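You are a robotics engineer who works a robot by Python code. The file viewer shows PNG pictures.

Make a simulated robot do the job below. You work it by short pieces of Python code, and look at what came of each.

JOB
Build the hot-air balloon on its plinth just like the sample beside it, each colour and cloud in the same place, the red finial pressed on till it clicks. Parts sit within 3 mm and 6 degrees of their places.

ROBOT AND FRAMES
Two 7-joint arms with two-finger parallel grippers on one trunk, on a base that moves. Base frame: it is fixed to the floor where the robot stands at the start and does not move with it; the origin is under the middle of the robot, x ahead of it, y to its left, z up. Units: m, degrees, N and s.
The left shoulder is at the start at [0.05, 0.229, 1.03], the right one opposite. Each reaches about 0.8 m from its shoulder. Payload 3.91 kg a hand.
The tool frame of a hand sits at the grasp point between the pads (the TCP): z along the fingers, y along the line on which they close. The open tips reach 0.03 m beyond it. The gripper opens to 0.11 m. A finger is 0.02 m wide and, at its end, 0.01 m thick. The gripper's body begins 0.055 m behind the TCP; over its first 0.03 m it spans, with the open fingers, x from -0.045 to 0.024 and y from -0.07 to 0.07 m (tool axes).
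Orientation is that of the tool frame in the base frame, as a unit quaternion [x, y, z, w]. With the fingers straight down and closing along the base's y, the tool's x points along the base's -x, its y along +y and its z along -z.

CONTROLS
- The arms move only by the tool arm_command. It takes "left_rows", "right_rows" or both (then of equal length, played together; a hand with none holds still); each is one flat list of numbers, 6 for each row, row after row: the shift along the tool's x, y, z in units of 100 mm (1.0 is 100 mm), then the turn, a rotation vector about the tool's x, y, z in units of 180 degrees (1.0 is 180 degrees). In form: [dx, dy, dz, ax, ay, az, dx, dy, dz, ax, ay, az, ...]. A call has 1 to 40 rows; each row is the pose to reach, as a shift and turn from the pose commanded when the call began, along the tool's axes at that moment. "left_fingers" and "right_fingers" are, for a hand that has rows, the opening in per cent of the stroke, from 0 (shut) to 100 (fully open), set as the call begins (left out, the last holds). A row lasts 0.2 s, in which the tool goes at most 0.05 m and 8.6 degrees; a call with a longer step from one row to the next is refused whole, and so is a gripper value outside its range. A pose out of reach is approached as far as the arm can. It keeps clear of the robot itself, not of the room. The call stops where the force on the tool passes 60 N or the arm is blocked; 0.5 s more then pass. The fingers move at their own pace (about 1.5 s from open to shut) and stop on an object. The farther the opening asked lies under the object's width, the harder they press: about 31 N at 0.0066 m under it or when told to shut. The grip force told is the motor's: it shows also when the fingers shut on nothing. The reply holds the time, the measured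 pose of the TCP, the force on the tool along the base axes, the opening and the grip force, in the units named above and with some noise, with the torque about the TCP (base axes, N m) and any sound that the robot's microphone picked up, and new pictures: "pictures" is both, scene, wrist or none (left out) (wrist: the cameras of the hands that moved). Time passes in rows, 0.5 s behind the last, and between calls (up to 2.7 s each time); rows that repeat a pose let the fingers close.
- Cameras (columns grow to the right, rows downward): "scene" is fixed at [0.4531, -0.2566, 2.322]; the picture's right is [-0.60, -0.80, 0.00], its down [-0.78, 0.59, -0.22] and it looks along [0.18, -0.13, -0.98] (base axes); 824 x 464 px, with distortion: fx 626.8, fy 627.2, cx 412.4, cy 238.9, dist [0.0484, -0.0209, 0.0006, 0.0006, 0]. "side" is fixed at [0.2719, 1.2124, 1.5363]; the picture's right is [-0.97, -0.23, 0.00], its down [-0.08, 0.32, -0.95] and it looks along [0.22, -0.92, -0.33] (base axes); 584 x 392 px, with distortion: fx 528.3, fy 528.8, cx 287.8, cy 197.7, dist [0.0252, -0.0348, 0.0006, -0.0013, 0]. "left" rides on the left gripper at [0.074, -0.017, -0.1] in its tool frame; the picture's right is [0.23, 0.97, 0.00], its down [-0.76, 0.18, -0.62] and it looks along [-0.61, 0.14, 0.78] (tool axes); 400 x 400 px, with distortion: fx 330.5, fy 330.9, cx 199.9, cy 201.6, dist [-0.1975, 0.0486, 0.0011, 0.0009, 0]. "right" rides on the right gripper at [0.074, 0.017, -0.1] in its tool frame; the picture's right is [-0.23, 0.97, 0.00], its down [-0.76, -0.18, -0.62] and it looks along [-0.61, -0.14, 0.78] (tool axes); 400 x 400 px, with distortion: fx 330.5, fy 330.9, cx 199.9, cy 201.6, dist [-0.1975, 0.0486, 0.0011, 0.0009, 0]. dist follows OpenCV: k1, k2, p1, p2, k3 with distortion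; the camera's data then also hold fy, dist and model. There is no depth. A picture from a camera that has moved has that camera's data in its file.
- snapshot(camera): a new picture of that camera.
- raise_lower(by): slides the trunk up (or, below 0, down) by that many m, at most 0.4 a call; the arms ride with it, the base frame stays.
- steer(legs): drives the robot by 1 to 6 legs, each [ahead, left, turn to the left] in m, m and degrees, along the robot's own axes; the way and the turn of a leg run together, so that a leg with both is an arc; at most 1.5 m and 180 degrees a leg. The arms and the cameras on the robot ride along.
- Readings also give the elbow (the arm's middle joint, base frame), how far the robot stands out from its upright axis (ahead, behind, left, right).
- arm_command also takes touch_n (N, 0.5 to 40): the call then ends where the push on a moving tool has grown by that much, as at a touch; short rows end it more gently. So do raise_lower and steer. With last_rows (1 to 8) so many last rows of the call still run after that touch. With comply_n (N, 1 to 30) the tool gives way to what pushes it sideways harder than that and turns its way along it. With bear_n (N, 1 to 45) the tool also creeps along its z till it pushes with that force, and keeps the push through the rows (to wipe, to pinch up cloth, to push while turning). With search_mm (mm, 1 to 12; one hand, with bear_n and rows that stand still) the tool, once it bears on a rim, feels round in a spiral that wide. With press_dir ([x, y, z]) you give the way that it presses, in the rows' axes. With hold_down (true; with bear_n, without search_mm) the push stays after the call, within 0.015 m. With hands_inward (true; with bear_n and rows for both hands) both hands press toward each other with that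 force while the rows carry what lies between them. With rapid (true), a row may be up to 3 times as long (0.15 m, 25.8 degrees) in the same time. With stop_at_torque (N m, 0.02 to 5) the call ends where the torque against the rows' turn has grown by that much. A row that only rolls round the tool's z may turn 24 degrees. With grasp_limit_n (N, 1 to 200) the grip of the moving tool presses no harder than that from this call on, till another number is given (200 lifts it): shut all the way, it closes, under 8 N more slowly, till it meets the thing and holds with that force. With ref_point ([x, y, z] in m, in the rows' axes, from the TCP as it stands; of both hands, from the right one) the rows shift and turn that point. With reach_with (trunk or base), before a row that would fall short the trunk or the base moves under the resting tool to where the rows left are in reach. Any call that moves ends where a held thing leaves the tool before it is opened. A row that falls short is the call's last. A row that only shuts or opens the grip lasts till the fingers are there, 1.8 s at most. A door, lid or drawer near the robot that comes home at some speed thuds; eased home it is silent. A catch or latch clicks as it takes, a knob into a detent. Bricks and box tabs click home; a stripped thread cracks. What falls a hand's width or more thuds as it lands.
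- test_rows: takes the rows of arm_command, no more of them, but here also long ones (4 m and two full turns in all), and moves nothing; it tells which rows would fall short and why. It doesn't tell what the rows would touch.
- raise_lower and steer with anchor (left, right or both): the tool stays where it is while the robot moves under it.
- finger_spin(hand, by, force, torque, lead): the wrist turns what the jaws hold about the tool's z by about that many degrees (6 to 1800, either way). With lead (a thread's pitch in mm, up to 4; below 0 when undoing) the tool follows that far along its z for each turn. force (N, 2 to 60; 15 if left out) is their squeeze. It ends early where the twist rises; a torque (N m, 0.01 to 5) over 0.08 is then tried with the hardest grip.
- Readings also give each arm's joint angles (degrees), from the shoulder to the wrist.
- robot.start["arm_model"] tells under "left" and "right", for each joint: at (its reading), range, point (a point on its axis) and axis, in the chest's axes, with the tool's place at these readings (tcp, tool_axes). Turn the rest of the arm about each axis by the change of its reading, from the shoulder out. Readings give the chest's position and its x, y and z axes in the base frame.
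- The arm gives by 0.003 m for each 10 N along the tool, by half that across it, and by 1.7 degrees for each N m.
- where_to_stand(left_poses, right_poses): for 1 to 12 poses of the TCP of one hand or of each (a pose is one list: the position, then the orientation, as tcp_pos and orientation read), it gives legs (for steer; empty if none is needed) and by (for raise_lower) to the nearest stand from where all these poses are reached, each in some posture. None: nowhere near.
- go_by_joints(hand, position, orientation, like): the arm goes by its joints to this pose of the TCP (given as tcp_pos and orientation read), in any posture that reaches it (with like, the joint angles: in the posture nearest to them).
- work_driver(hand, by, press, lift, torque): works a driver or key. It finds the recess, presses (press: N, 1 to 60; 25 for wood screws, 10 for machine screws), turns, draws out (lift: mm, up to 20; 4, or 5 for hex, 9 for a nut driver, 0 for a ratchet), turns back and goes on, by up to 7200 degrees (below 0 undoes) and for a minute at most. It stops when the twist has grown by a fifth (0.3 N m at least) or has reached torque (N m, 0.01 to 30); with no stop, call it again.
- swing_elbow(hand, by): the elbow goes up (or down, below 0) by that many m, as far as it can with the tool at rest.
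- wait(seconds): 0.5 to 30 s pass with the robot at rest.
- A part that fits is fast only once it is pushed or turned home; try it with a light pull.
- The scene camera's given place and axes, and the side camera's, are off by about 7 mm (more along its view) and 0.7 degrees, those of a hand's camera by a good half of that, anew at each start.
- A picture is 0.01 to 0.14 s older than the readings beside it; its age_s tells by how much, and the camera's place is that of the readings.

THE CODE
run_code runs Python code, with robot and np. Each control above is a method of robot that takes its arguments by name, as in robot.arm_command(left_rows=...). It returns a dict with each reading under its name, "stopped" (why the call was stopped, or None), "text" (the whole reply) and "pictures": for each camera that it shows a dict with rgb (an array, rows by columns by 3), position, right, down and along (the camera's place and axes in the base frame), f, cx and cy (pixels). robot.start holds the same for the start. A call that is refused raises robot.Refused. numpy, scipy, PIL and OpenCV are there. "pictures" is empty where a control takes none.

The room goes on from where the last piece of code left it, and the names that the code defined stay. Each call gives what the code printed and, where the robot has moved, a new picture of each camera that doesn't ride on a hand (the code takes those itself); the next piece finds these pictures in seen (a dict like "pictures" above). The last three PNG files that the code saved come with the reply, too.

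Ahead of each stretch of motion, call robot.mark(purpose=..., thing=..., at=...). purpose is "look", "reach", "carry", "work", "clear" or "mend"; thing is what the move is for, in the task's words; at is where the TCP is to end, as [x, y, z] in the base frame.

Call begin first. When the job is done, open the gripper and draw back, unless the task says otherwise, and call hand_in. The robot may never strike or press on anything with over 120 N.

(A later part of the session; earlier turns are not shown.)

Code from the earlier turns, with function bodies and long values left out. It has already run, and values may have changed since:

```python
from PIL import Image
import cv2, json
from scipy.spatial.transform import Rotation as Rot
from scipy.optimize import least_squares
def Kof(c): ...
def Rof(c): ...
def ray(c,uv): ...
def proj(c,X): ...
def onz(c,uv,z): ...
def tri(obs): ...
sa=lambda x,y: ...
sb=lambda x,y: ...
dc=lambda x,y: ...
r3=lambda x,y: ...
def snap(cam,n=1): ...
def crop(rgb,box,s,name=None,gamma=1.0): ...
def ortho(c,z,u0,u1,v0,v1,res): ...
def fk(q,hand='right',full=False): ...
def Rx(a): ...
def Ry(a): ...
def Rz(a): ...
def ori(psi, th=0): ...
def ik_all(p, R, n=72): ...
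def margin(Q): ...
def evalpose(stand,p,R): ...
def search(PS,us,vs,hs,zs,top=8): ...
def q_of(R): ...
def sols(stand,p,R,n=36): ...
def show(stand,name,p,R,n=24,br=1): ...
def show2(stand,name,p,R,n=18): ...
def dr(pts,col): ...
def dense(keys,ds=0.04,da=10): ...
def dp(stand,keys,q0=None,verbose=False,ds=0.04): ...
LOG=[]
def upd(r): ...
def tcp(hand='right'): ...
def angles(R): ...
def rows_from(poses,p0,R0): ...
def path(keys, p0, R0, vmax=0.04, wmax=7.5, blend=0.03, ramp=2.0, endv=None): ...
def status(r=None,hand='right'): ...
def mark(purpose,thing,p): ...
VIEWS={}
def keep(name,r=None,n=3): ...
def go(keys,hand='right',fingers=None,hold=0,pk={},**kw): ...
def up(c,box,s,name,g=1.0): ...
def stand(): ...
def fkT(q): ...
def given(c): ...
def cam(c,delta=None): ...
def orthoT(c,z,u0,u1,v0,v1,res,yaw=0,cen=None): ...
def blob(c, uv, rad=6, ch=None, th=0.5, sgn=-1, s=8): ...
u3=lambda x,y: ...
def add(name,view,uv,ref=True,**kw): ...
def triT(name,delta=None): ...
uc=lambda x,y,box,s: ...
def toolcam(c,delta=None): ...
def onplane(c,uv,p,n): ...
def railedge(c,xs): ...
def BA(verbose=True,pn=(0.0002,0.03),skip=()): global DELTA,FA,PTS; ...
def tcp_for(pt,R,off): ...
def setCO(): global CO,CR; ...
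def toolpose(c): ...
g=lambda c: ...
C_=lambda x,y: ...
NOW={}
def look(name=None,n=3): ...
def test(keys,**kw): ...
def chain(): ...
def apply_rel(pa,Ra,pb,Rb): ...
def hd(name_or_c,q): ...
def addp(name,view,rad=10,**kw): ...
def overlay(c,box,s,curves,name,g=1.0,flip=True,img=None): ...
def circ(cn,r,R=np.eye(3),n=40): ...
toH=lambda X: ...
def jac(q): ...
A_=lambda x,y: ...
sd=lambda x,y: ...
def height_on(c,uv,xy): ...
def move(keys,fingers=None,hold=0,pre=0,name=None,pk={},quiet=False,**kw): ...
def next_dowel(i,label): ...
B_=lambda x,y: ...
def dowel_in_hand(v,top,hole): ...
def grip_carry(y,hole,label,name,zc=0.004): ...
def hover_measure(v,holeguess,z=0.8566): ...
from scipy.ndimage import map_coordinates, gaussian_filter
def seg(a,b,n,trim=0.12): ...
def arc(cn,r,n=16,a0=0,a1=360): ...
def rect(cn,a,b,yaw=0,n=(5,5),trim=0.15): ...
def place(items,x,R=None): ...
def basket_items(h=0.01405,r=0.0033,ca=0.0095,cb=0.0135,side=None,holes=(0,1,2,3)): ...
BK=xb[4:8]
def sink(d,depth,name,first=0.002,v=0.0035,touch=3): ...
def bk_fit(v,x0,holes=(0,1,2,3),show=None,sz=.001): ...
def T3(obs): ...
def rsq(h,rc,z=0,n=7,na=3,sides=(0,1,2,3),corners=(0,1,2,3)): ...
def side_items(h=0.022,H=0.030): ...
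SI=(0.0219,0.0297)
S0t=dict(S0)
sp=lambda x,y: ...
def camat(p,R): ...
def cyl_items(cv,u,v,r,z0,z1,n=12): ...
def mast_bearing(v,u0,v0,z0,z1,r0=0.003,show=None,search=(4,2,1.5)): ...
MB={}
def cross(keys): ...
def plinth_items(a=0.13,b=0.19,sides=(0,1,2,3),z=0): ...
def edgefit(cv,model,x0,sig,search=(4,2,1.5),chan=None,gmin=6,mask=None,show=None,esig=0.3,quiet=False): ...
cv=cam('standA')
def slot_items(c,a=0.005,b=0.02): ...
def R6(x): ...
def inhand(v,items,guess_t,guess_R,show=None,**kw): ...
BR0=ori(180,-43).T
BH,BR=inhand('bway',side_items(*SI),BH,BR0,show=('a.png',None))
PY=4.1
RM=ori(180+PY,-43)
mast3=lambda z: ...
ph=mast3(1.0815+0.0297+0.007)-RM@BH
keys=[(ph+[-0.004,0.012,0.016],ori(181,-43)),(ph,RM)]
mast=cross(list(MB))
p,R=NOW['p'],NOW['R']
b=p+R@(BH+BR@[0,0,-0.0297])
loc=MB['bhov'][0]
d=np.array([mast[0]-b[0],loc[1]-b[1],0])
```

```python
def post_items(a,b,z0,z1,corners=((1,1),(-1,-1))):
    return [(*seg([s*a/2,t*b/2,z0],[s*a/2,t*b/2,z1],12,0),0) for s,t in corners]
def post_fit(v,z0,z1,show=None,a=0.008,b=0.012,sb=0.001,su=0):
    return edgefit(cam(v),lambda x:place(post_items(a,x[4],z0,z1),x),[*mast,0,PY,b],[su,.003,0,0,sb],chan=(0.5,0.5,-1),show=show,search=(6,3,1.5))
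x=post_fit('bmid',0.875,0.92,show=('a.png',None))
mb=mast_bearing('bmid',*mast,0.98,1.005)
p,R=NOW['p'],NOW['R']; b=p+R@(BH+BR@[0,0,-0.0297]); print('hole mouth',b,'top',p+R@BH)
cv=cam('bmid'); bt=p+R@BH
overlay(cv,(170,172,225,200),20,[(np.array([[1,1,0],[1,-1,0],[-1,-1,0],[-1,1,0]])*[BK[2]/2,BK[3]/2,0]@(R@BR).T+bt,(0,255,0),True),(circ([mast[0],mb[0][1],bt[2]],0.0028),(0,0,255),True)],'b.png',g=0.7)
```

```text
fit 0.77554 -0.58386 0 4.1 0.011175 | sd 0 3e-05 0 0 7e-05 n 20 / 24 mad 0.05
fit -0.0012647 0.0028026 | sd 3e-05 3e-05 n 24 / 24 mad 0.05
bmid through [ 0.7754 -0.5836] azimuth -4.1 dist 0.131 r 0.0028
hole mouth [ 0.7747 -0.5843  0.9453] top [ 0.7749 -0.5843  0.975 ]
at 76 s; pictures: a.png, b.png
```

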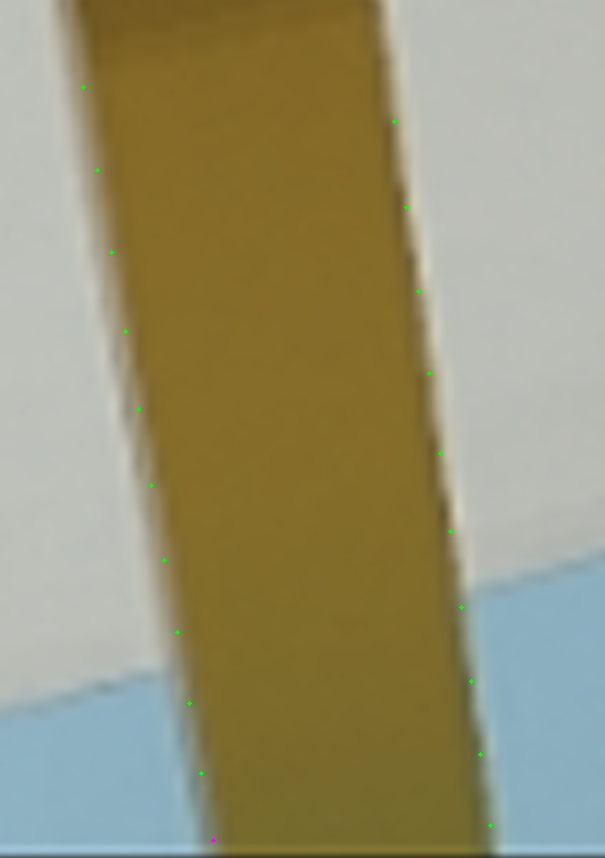

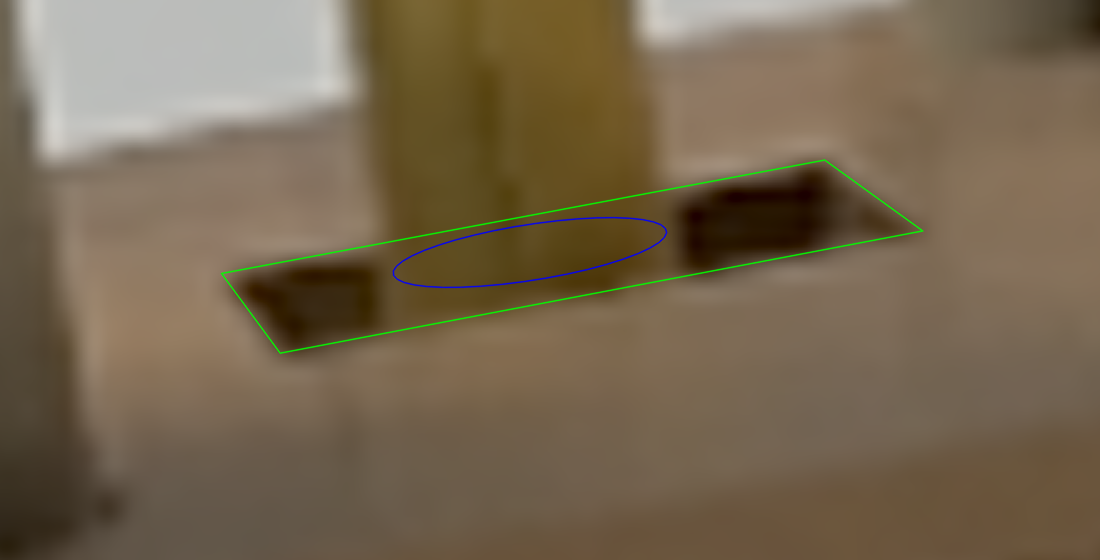

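```python
p,R=NOW['p'],NOW['R']; d=np.array([0.0006,0.0006,0])
r=move([(p+d-[0,0,0.005],RM),(p+d-[0,0,0.108],RM)],name='bdown',pk=dict(vmax=0.0045,blend=0,ramp=1.5),touch_n=4)
p,R=NOW['p'],NOW['R']; print('bottom',p+R@(BH+BR@[0,0,-0.0297]))
up(NOW['c'],(0,0,400,400),3,'b.png')
```

```text
26 rows t 78.7 now [ 0.7629 -0.5825  0.9414] [183.95 -43.1    0.14] miss mm [-0.2  2.1 68.8] deg [ 0.15 -0.09 -0.15]
   F [-1.4  0.4 -0.1] M [-0.    0.07  0.01] w 0.0434 gf 30.9 q [114.1, 94.0, -129.5, 80.3, 88.1, -31.6, 4.3] elb [ 0.34 -0.6   1.16] ch 1.1726
    ["stopped in row 12 (right hand): the force on the tool changed by as much as was asked; the commanded pose now lies on the row's line, as far along as the tool got"]
bottom [ 0.7753 -0.5814  0.9062]
at 79 s; pictures: scene, side, b.png
```

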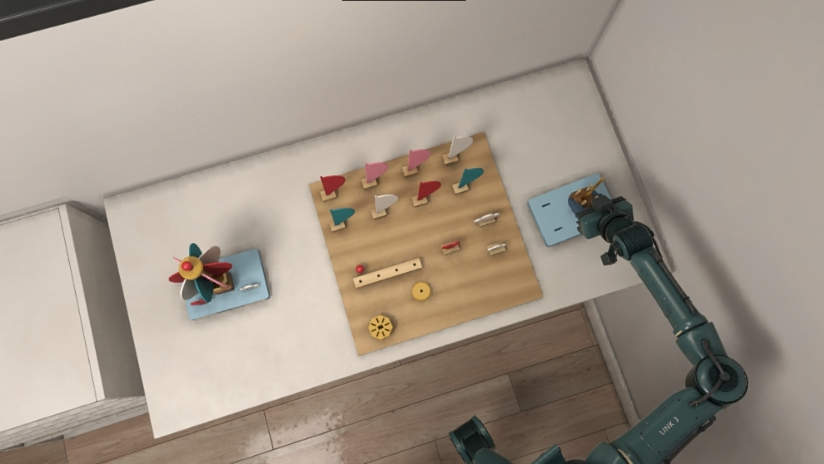

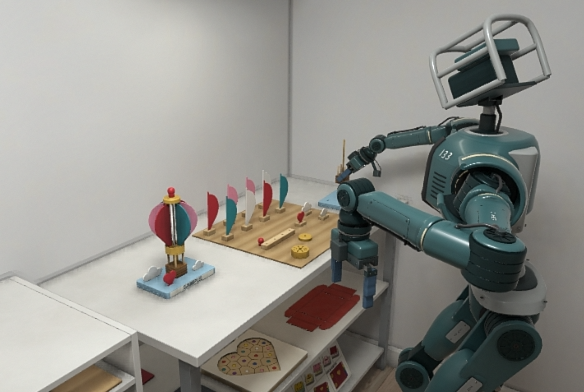

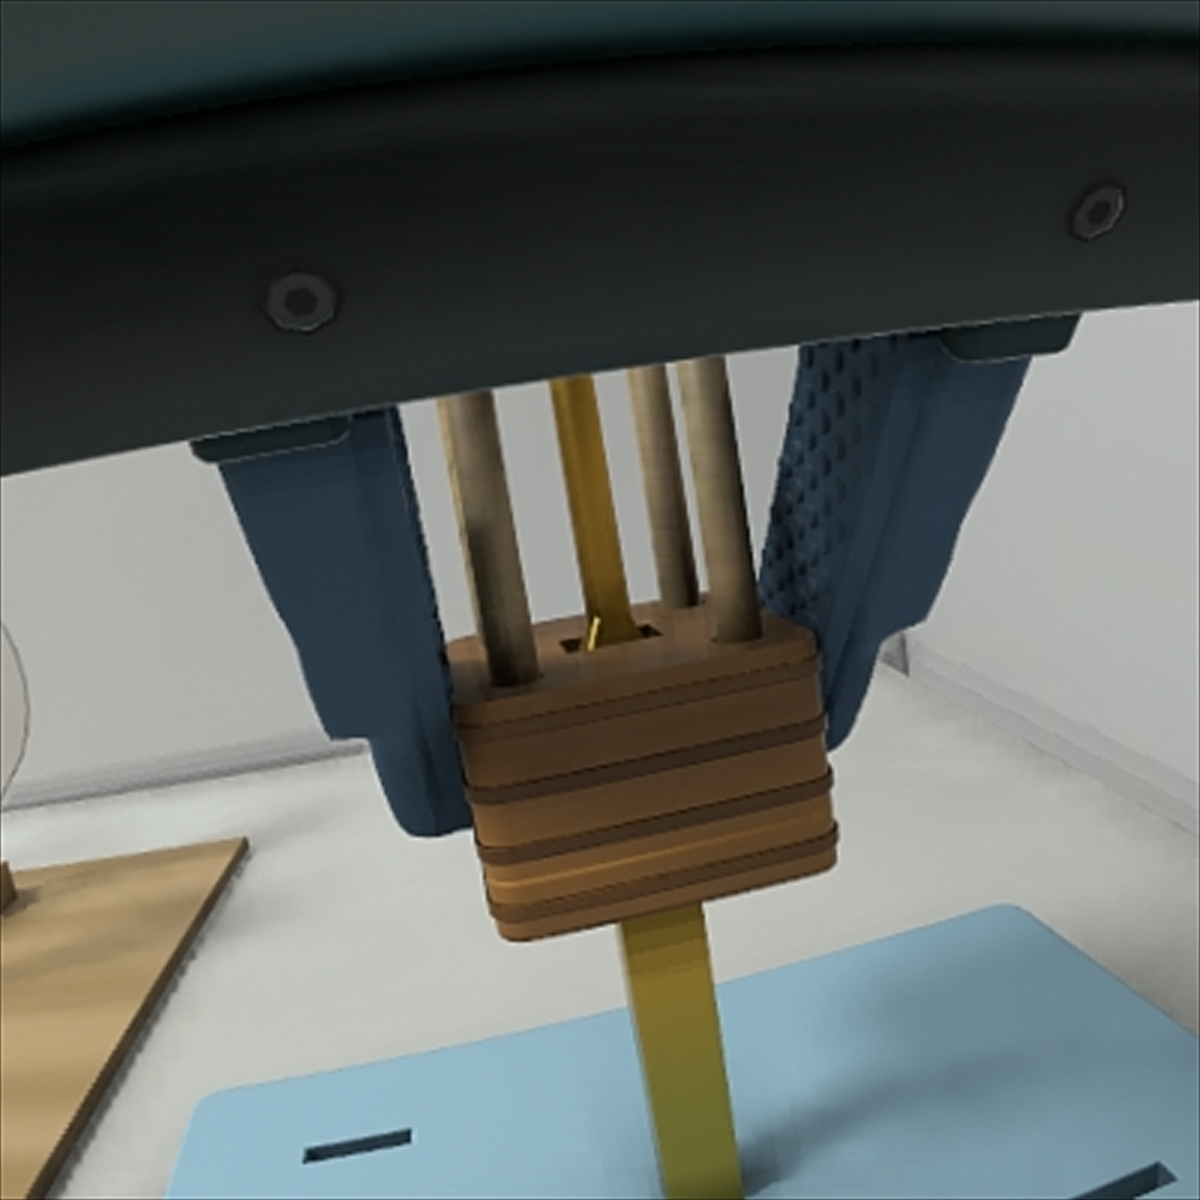

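```python
x=post_fit('bdown',0.85,0.885,b=0.0112,sb=0)
p,R=NOW['p'],NOW['R']; b=p+R@(BH+BR@[0,0,-0.0297]); print(x[:2]-b[:2])
bh2,br2=inhand('bdown',side_items(*SI),BH,BR); print(bh2-BH,np.round(Rot.from_matrix(R@br2).as_euler('ZYX',degrees=True),2))
d=np.array([-0.0009,x[1]-b[1],0])
r=move([(p+d-[0,0,0.006],R),(p+d-[0,0,0.069],R)],name='bdown2',pk=dict(vmax=0.004,blend=0,ramp=1.5),touch_n=6)
p,R=NOW['p'],NOW['R']; print('bottom',p+R@(BH+BR@[0,0,-0.0297]))
up(NOW['c'],(0,0,400,400),3,'b.png')
```

```text
fit 0.77554 -0.58224 0 4.1 0.0112 | sd 0 3e-05 0 0 0 n 24 / 24 mad 0.13
[ 0.0002 -0.0009]
fit 0.77539 -0.58162 0.93579 0.13302 -0.00064273 0.050189 | sd 0.0001 4e-05 6e-05 0.3 0.2 0.1 n 58 / 72 mad 0.11
[ 0.     -0.0001  0.0001] [ 3.88 -0.01  0.37]
19 rows t 83.1 now [ 0.7625 -0.5834  0.876 ] [183.92 -43.16   0.04] miss mm [ 0.6 -0.   3.7] deg [-0.1  -0.06 -0.03]
   F [-0.9  0.6  3.5] M [-0.08  0.07  0.  ] w 0.0434 gf 30.7 q [104.5, 87.4, -136.2, 75.0, 99.1, -16.6, 0.9] elb [ 0.37 -0.59  1.16] ch 1.1694
    ["stopped in row 19 (right hand): the force on the tool changed by as much as was asked; the commanded pose now lies on the row's line, as far along as the tool got"]
bottom [ 0.775  -0.5823  0.8409]
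at 83 s; pictures: scene, side, b.png
```

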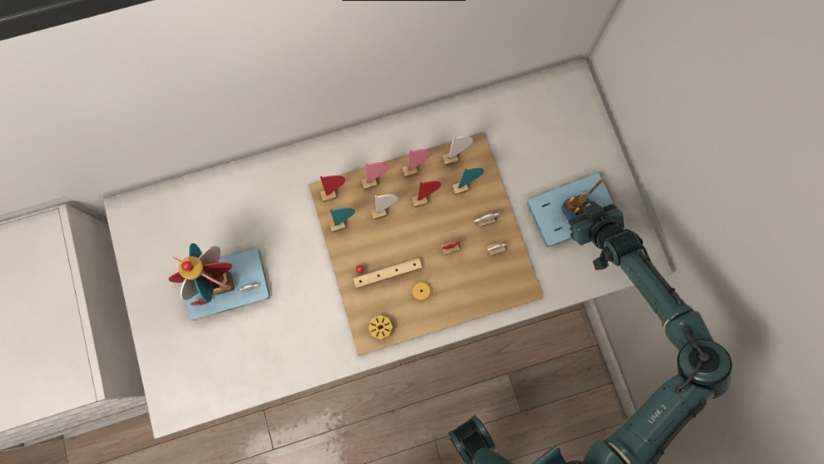

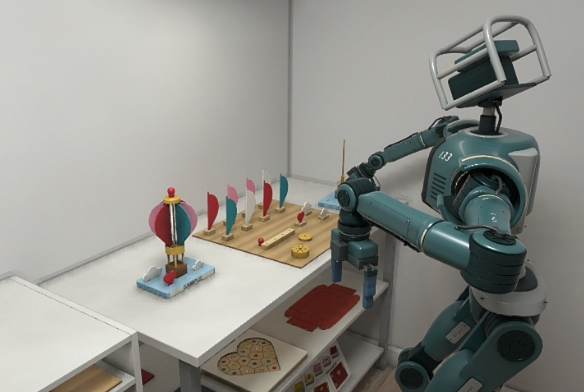

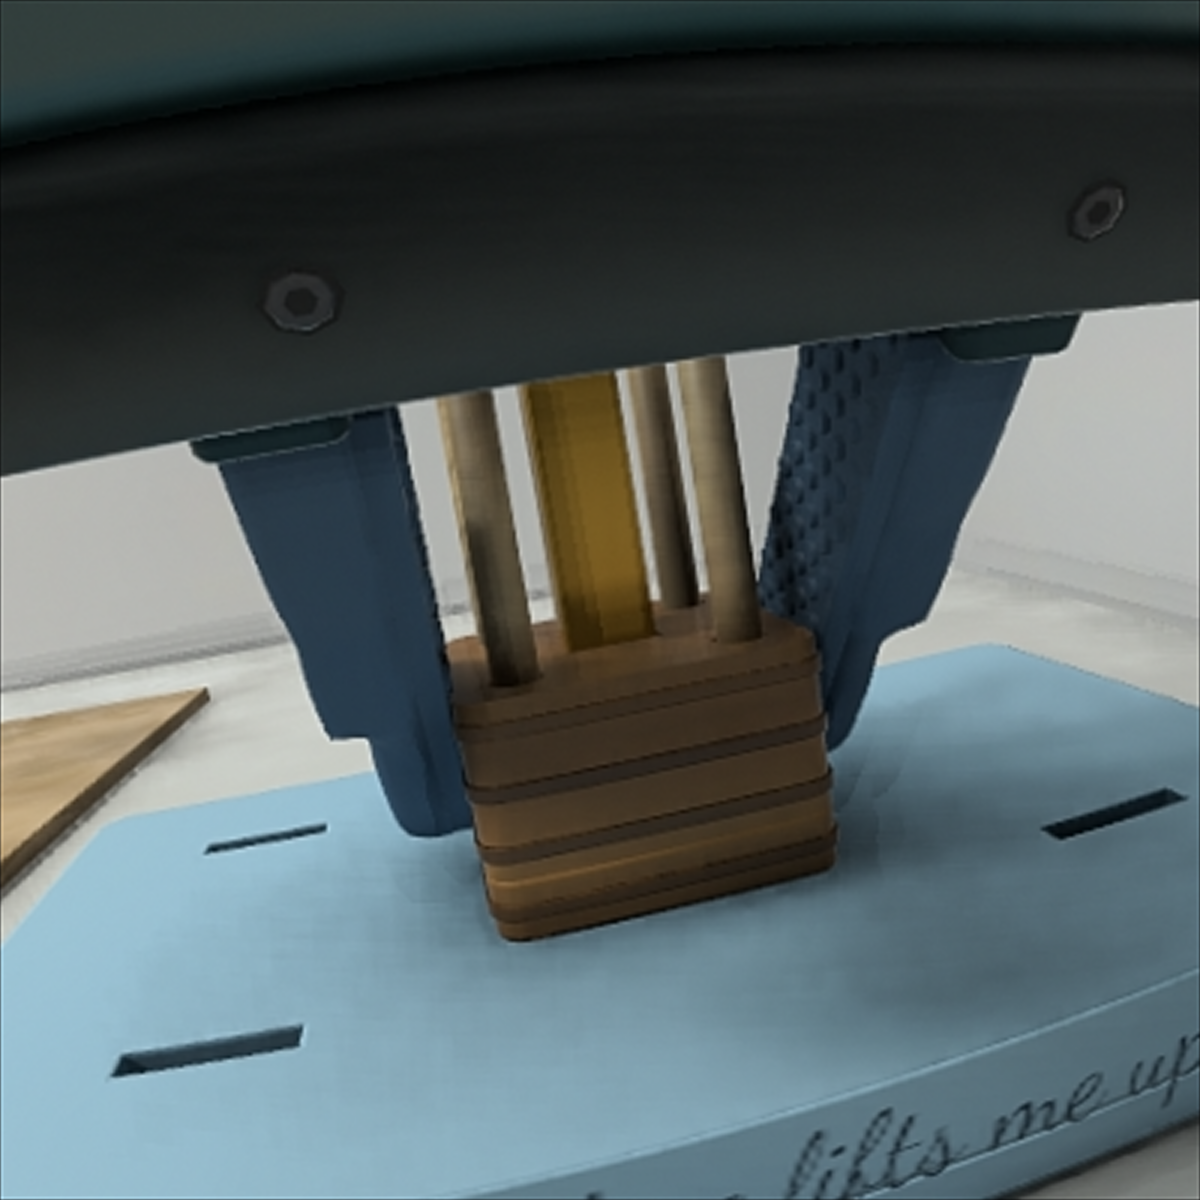

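```python
cv=cam('bdown2'); p,R=toolpose('bdown2'); bb=p+R@(BH+BR@[0,0,-0.0297])
SL0={}
for n,a in (('B',(267,839)),('H',(207,1051)),('S',(1114,814))):
    g=onz(cv,u3(*a),bb[2])
    x=edgefit(cv,lambda x:place(slot_items([0,0,0],x[4],x[5]),x),[*g,PY,0.005,0.021],[.003,.003,0,1.5,.002,.002],search=(3,2,1.5))
    SL0[n]=Rz(-PY)@(x[:3]-bb); print(n,SL0[n])
def ring_items(ri=0.0105,ro=0.0225,w=0.0036,ap=0.026,slots=range(8),hole=True,outer=range(8),ca=0.0089,cb=0.0129,nl=4):
    it=[]
    for k in slots:
        Rk=Rz(45*k); it+=[(a@Rk.T,t@Rk.T,1) for a,t in rect(np.array([(ri+ro)/2,0,0]),ro-ri,w,n=(nl,1),trim=0.2 )[0::2]]
        it+=[(np.array([[ro,0,0]])@Rk.T,np.array([[0,1.,0]])@Rk.T,1),(np.array([[ri,0,0]])@Rk.T,np.array([[0,-1.,0]])@Rk.T,1)]
    if hole: it+=[(*s_,1) for s_ in rect(np.zeros(3),ca,cb,n=(3,4),trim=0.25)]
    h=ap*np.tan(np.radians(22.5))
    for k in outer:
        Rk=Rz(45*k); a,t=seg([ap,-h,0],[ap,h,0],4,0.2); it.append((a@Rk.T,t@Rk.T,0))
    return it
for v in ('start','raised'):
    xr=edgefit(cam(v),lambda x:place(ring_items(*x[4:8],outer=(0,1,7,2,6)),x),[0.6424,-0.050,0.8468,8,0.0105,0.0225,0.0036,0.026],[.003,.003,0,3,.002,.002,.001,.002],search=(2,1.5,1),show=('a.png' if v=='start' else 'b.png',None))
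```

```text
fit 0.8038 -0.5221 0.84086 4.1995 0.0040932 0.020967 | sd 0.0002 0.0002 0 1 0.0003 0.0003 n 16 / 16 mad 0.15
B [0.033 0.058 0.   ]
fit 0.7388 -0.52981 0.84086 3.6991 0.004589 0.020797 | sd 6e-05 6e-05 0 0.6 0.0001 0.0001 n 16 / 16 mad 0.07
H [-0.0323  0.0549  0.    ]
fit 0.75058 -0.64117 0.84086 4.1567 0.0045252 0.020818 | sd 7e-05 0.0002 0 0.7 0.0001 0.0003 n 16 / 16 mad 0.04
S [-0.0286 -0.057   0.    ]
fit 0.6403 -0.050794 0.8468 6.8496 0.010983 0.022896 0.0033812 0.026244 | sd 9e-05 7e-05 0 0.2 0.0002 0.0002 0.0001 0.0002 n 111 / 114 mad 0.09
fit 0.64183 -0.052269 0.8468 6.818 0.010927 0.02298 0.00346 0.02632 | sd 9e-05 8e-05 0 0.3 0.0002 0.0002 0.0002 0.0002 n 112 / 114 mad 0.05
at 83 s; pictures: a.png, b.png
```

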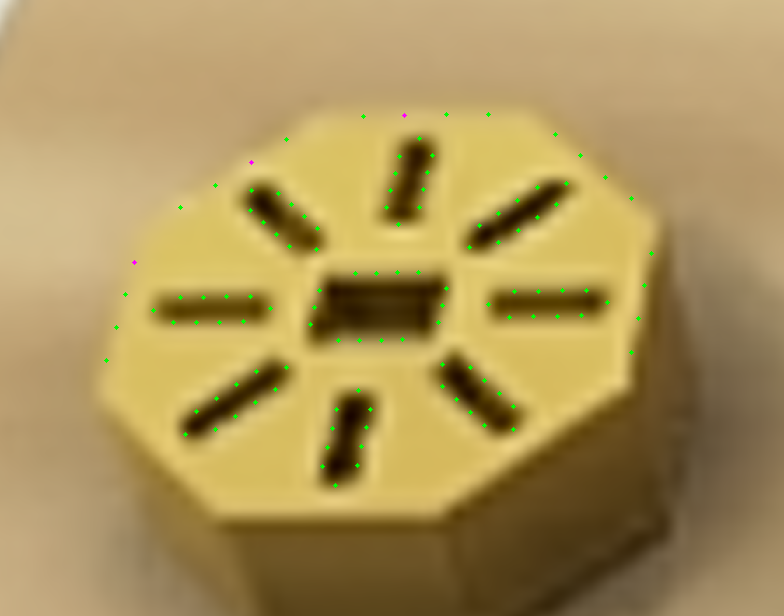

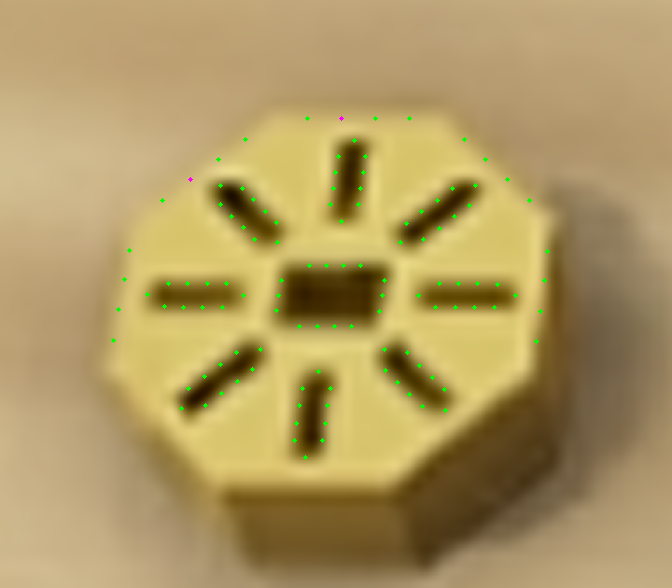

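```python
RR_=ori(186.8,-43); rc=np.array([0.641,-0.0512,0.8468])
def ring_grasp(rc,yaw):
    R=ori(180+yaw,-43); return tcp_for(np.array([rc[0],rc[1],0.8445])+Rz(yaw)@[-0.002,0,0],R,[0,0,0.019]),R
pgR,RR_=ring_grasp(rc,6.8); zr=RR_[:,2]
p,R=NOW['p'],NOW['R']
keys=[(p-0.085*R[:,2],R),(np.array([0.665,-0.50,0.965]),R),(pgR-0.10*zr+[0.02,-0.07,0.01],RR_),(pgR-0.085*zr,RR_),(pgR-0.055*zr,RR_)]
test(keys+[(pgR,RR_),(pgR+[0,0,0.08],RR_),(np.array([0.72,-0.42,1.12]),RM),(ph,RM),(ph-[0,0,0.19],RM)])
test(keys)
```

```text
41 rows: every row is in reach
19 rows: every row is in reach
at 83 s; pictures: scene, side
```

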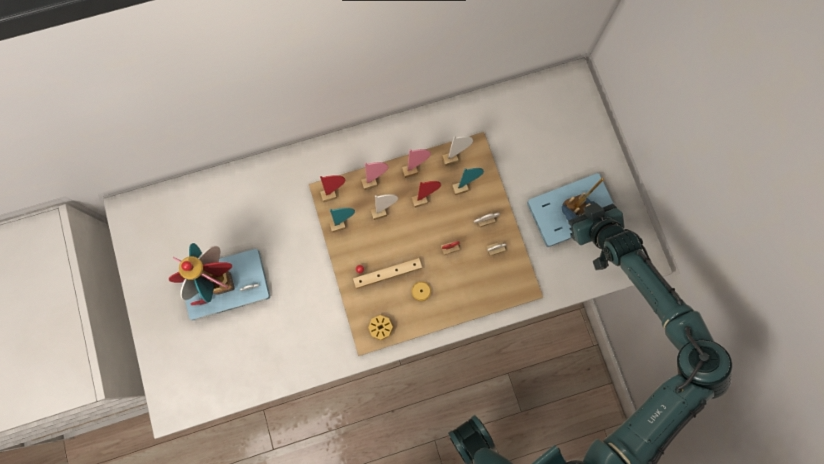

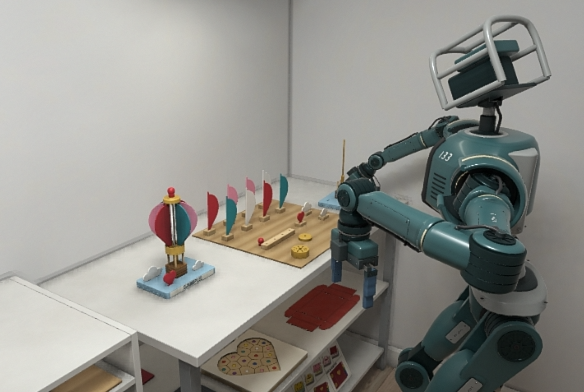

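```python
p,R=NOW['p'],NOW['R']
mark('clear','basket',p-0.085*R[:,2])
move([(p-0.085*R[:,2],R)],fingers=63,pre=3,name='bclear',pk=dict(vmax=0.025,ramp=1.5))
up(NOW['c'],(0,0,400,400),2.5,'b.png')
keys=[(np.array([0.675,-0.50,0.955]),R),(pgR-0.09*zr+[0.02,-0.08,0.015],RR_),(pgR-0.08*zr,RR_),(pgR-0.055*zr,RR_)]
mark('reach','yellow ring',pgR)
move(keys,name='rpre',pk=dict(vmax=0.04,blend=0.025,ramp=3))
up(NOW['c'],(0,0,400,400),2.5,'a.png')
```

```text
8 rows t 85.5 now [ 0.7044 -0.5889  0.9395] [184.04 -43.14  -0.06] miss mm [-0.2 -1.5  1.5] deg [-0.1   0.01  0.12]
   F [-0.8  0.8 -0.5] M [ 0.01  0.01 -0.01] w 0.0692 gf 0.1 q [104.7, 105.4, -118.1, 92.2, 80.6, -33.4, 6.9] elb [ 0.29 -0.62  1.15] ch 1.1762
18 rows t 89.4 now [ 0.5889 -0.0569  0.8977] [186.62 -42.92   0.06] miss mm [ 0.   0.5 -0.9] deg [ 0.05  0.08 -0.18]
   F [ 0.  -0.3  0.5] M [-0.02 -0.06  0.01] w 0.0692 gf 0.1 q [84.2, 28.2, -111.8, 116.7, 32.5, -85.8, 114.0] elb [ 0.55 -0.34  1.14] ch 1.1767
at 89 s; pictures: scene, side, b.png, a.png
```

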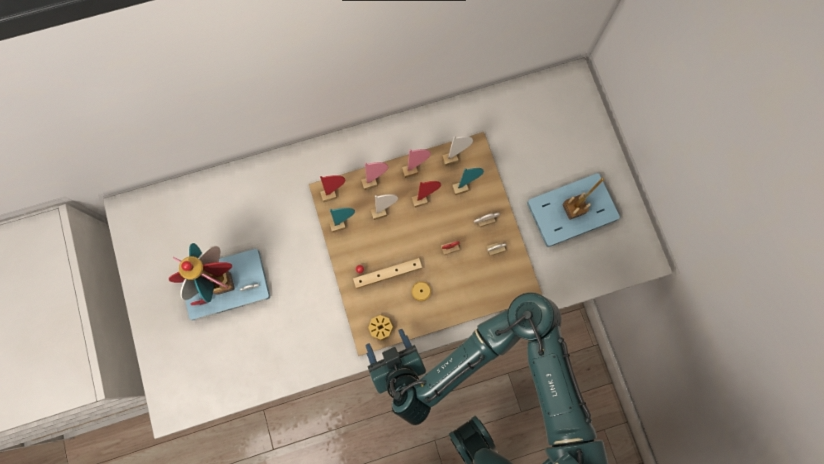

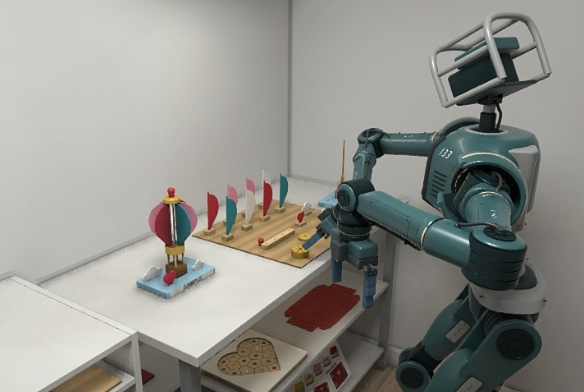

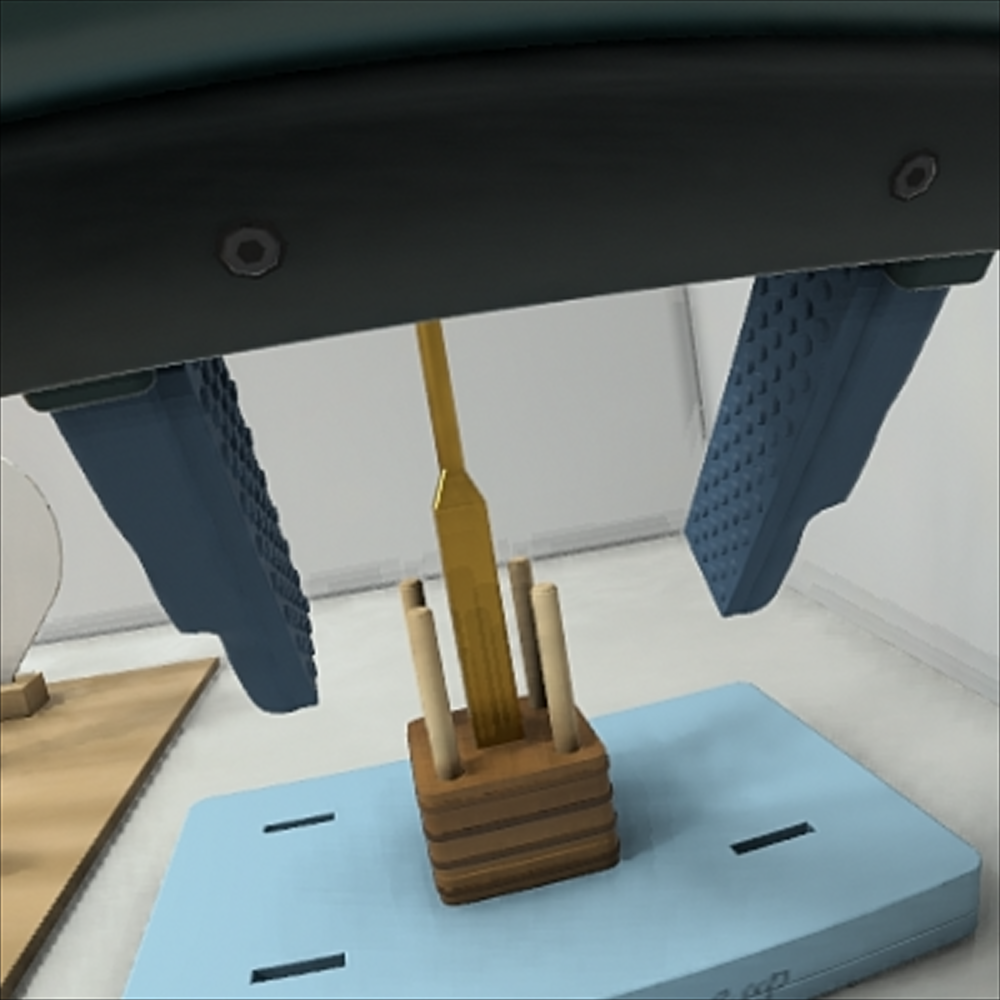

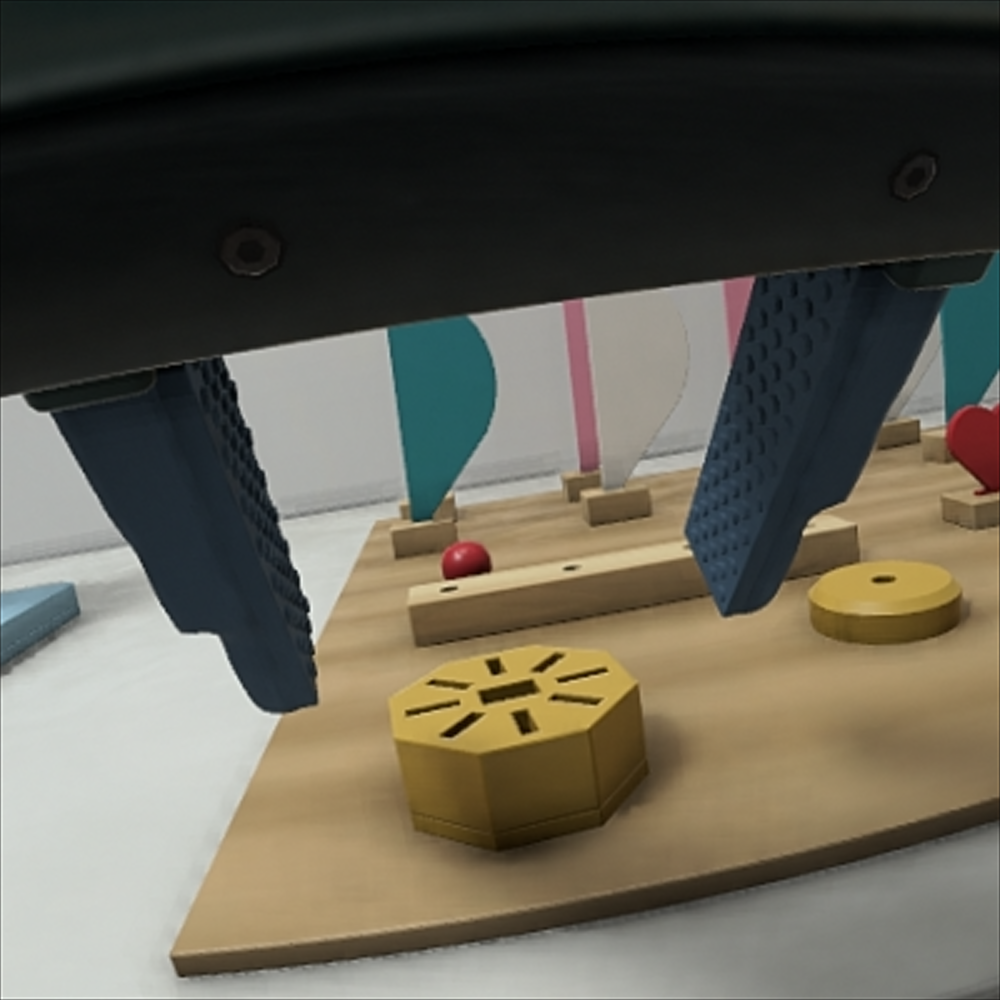

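```python
def ring_side(ap,H,faces=(3,4,5)):
    h=ap*np.tan(np.radians(22.5)); it=[]
    for k in faces:
        Rk=Rz(45*k); a,t=seg([ap,-h,-H],[ap,h,-H],6,0.15); it.append((a@Rk.T,t@Rk.T,0))
    return it
mdl=lambda x:place(ring_items(*x[4:8],ca=x[9],cb=x[10])+ring_side(x[7],x[8]),x)
print(onz(cam('rpre'),np.array([400-509/2.5-.5,400-691/2.5-.5]),0.8468))
xr=edgefit(cam('rpre'),mdl,[0.6425,-0.0508,0.848,6.8,0.0108,0.0232,0.0036,0.0265,0.022,0.0089,0.0129],[.003,.003,.003,2,.001,.001,.001,.001,.003,0.0002,0.00005],search=(4,3,2,1.5),show=('a.png',None))
print('bottom z',xr[2]-xr[8])
```

```text
[ 0.6458 -0.0516  0.8468]
fit 0.64297 -0.051469 0.84785 6.9048 0.011108 0.023006 0.0033617 0.026563 0.022162 0.0086862 0.012903 | sd 0.002 3e-05 0.0007 0.1 0.0001 0.0002 9e-05 0.0003 0.0002 0.0003 5e-05 n 141 / 144 mad 0.09
bottom z 0.8256852209764967
at 89 s; pictures: a.png
```

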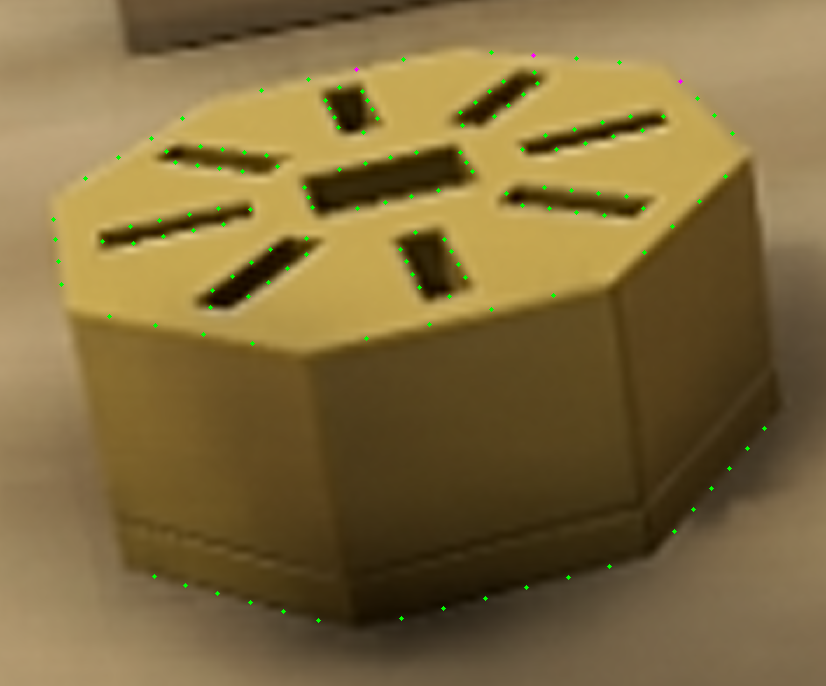

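```python
RG=(0.011,0.023,0.0034,0.0265)
def ring_all(**kw): return ring_items(*RG,**kw)+ring_side(RG[3],0.022)
xr=edgefit(cam('rpre'),lambda x:place(ring_all(),x),xr[:4],[.003,.003,.003,2],search=(2,1.5))
def ring_grasp(rc,yaw):
    R=ori(180+yaw,-43); return tcp_for(np.array([rc[0],rc[1],rc[2]-0.003])+Rz(yaw)@[-0.0015,0,0],R,[0,0,0.019]),R
pgR,RR_=ring_grasp(xr[:3],xr[3]); print(pgR)
mark('reach','yellow ring',pgR)
move([(pgR,RR_)],name='rat',pk=dict(vmax=0.015,ramp=1.5))
xr2=edgefit(cam('rat'),lambda x:place(ring_all(),x),xr[:4],[.003,.003,.003,2],search=(4,3,2,1.5),show=('b.png',None))
p,R=NOW['p'],NOW['R']; o=R.T@(xr2[:3]-p); print(o)
if abs(o[1])<0.003:
    move([(p+R@[0,o[1],0],R)],fingers=0,hold=2,name='rgrip')
    xr3=edgefit(cam('rgrip'),lambda x:place(ring_all(),x),xr2[:4],[.003,.003,.002,2],search=(5,3,2,1.5))
up(NOW['c'],(0,0,400,400),2.5,'a.png')
```

```text
fit 0.64225 -0.05147 0.84814 6.899 | sd 0.0002 3e-05 0.0001 0.1 n 141 / 144 mad 0.11
[ 0.6279 -0.0532  0.859 ]
6 rows t 90.9 now [ 0.6213 -0.0522  0.8755] [186.75 -44.22  -1.52] miss mm [-6.6  1.  16.5] deg [-1.36 -1.38 -0.13]
   F [-11.3  -1.5  33.2] M [-1.22 -0.24 -0.44] w 0.0695 gf 0.8 q [83.0, 26.8, -113.6, 108.2, 30.9, -80.4, 111.1] elb [ 0.55 -0.33  1.13] ch 1.1744
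fit 0.64298 -0.052659 0.84912 7.6654 | sd 0.002 0.0004 0.0006 1 n 12 / 144 mad 0.2
[ 0.0031 -0.0023  0.034 ]
3 rows t 91.9 now [ 0.6268 -0.054   0.8615] [187.01 -43.07   0.01] miss mm [  5.3   0.5 -14.1] deg [1.38 1.32 0.25]
   F [-0.4  1.   0.3] M [-0.02 -0.03 -0.01] w 0.0 gf 6.0 q [81.8, 27.8, -114.0, 107.4, 29.7, -77.6, 111.5] elb [ 0.54 -0.34  1.13] ch 1.1736
fit 0.64363 -0.056087 0.84868 6.4001 | sd 0.001 0.0003 0.0003 1 n 18 / 144 mad 0.41
at 92 s; pictures: scene, side, b.png, a.png
```

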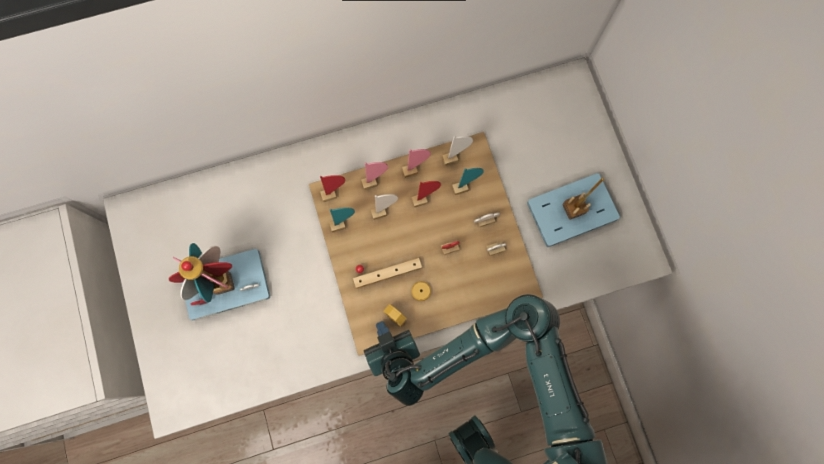

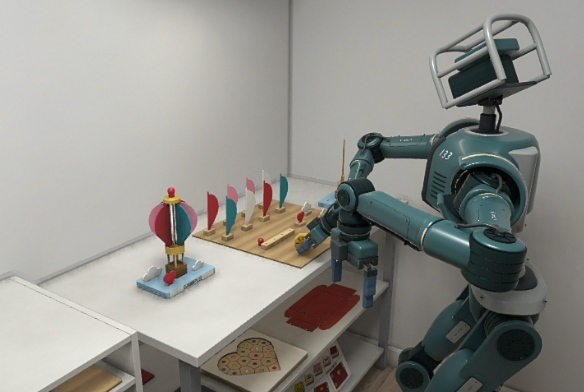

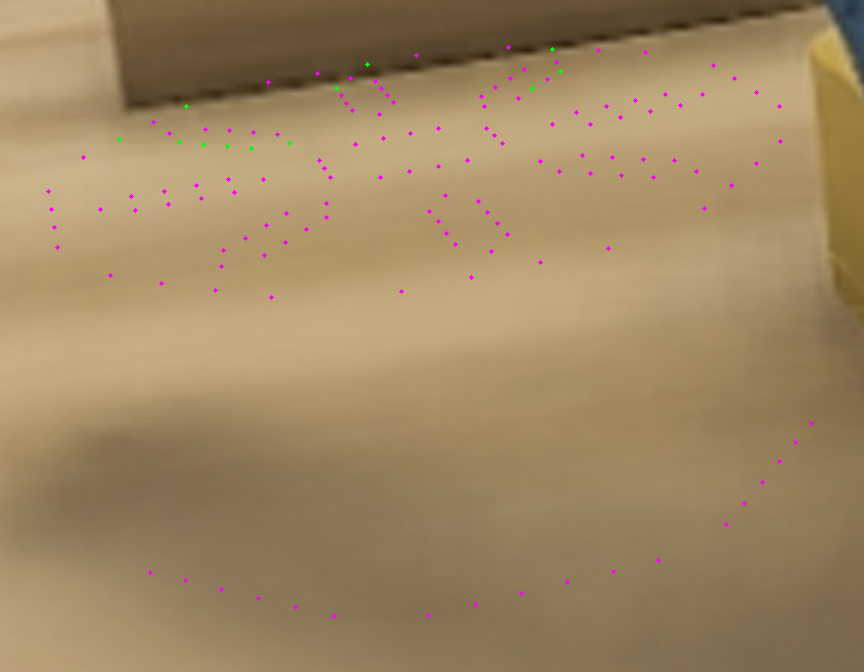

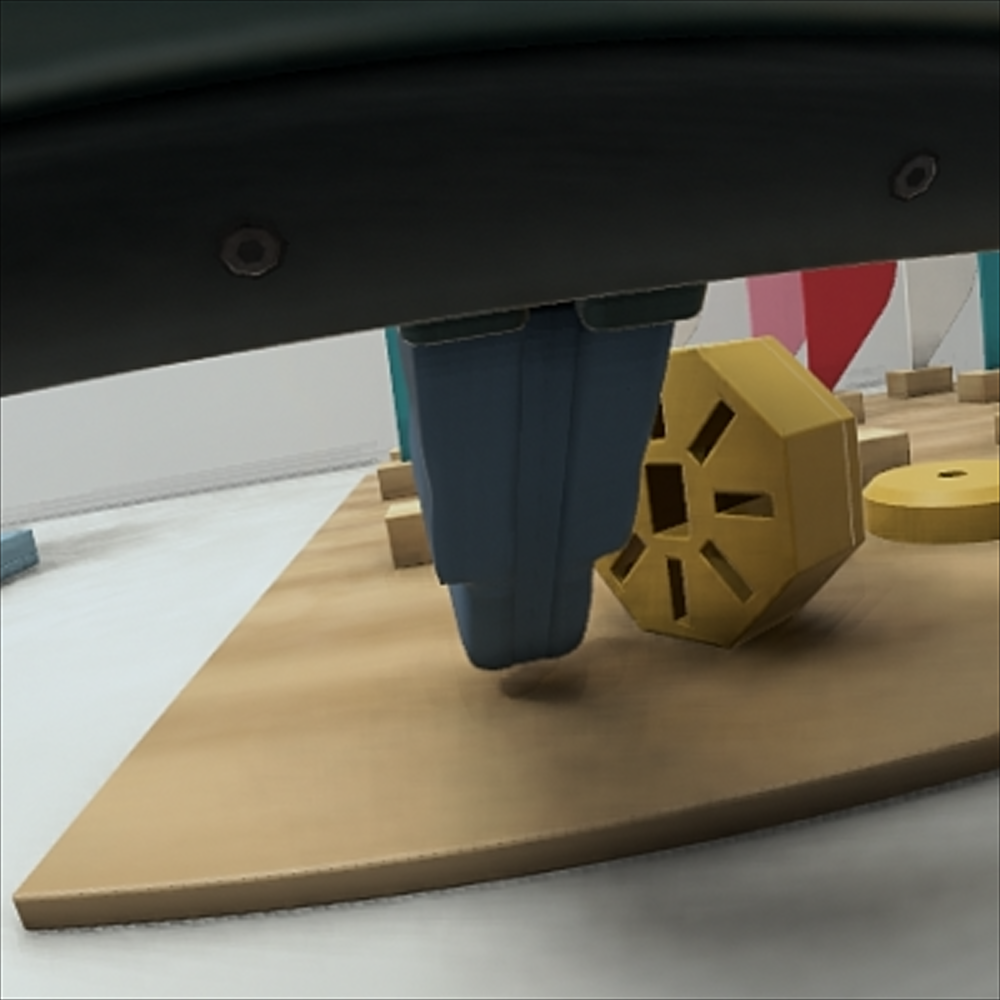

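```python
c=look('rtip',4); print(NOW['p'],angles(NOW['R']), np.abs(c['rgb']-VIEWS['rgrip']['rgb']).mean())
print(LOG[-2]['text']); print(LOG[-1]['text'][-400:])
up(VIEWS['rat'],(0,0,400,400),2.5,'a.png'); up(c,(40,120,190,280),7,'b.png')
S2,_=snap('scene',5); crop(S2['rgb'],(345,250,455,360),9,'c.png')
```

```text
[ 0.6268 -0.054   0.8615] (np.float64(187.014297867003), np.float64(-43.07034792090795), np.float64(0.006373285178971282)) 2.9691033
clock: 90.9
left_tcp_pos: [0.3688, 0.2137, 1.0112]
left_orientation: [-0.341, 0.94, -0.002, 0.0]
left_ft_force: [0.2, 0.2, 0.4]
left_moment: [-0.02, 0.01, 0.0]
left_grip_width: 0.11
left_finger_force: 0.0
left_joint angles: [111.8, 91.7, -105.7, 132.2, -86.1, 95.0, -99.2]
left_elbow: [0.1334, 0.3945, 1.1709]
right_tcp_pos: [0.5676, -0.2585, 0.8737]
right_orientation: [0.099, 0.921, -0.054, 0.373]
right_ft_force: [-11.1, 2.4, 33.2]
right_moment: [-1.23, 0.19, -0.44]
right_grip_width: 0.0695
right_finger_force: 0.8
right_joint angles: [83.0, 26.8, -113.6, 108.2, 30.9, -80.4, 111.1]
right_elbow: [0.4014, -0.4961, 1.131]
right joints allow a turn about the tool's z of: [140.0, -310.0]
trunk travel left (down, up): [-0.392, 0.111]
robot x, y, heading: [0.0699, -0.1452, -0.2]
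stands out: [0.533, 0.295, 0.603, 0.417]
chest position: [0.0677, -0.1444, 1.1744]
chest axes: [[1.0, -0.0015, 0.004], [0.0015, 1.0, -0.0011], [-0.004, 0.0011, 1.0]]
8, -114.0, 107.4, 29.7, -77.6, 111.5]
right_elbow: [0.3977, -0.5006, 1.1257]
right joints allow a turn about the tool's z of: [140.0, -310.0]
trunk travel left (down, up): [-0.392, 0.111]
robot x, y, heading: [0.0701, -0.1453, -0.2]
stands out: [0.528, 0.295, 0.602, 0.424]
chest position: [0.0701, -0.1453, 1.1736]
chest axes: [[1.0, -0.0015, 0.0007], [0.0015, 1.0, -0.0002], [-0.0007, 0.0002, 1.0]]
at 92 s; pictures: a.png, b.png, c.png
```

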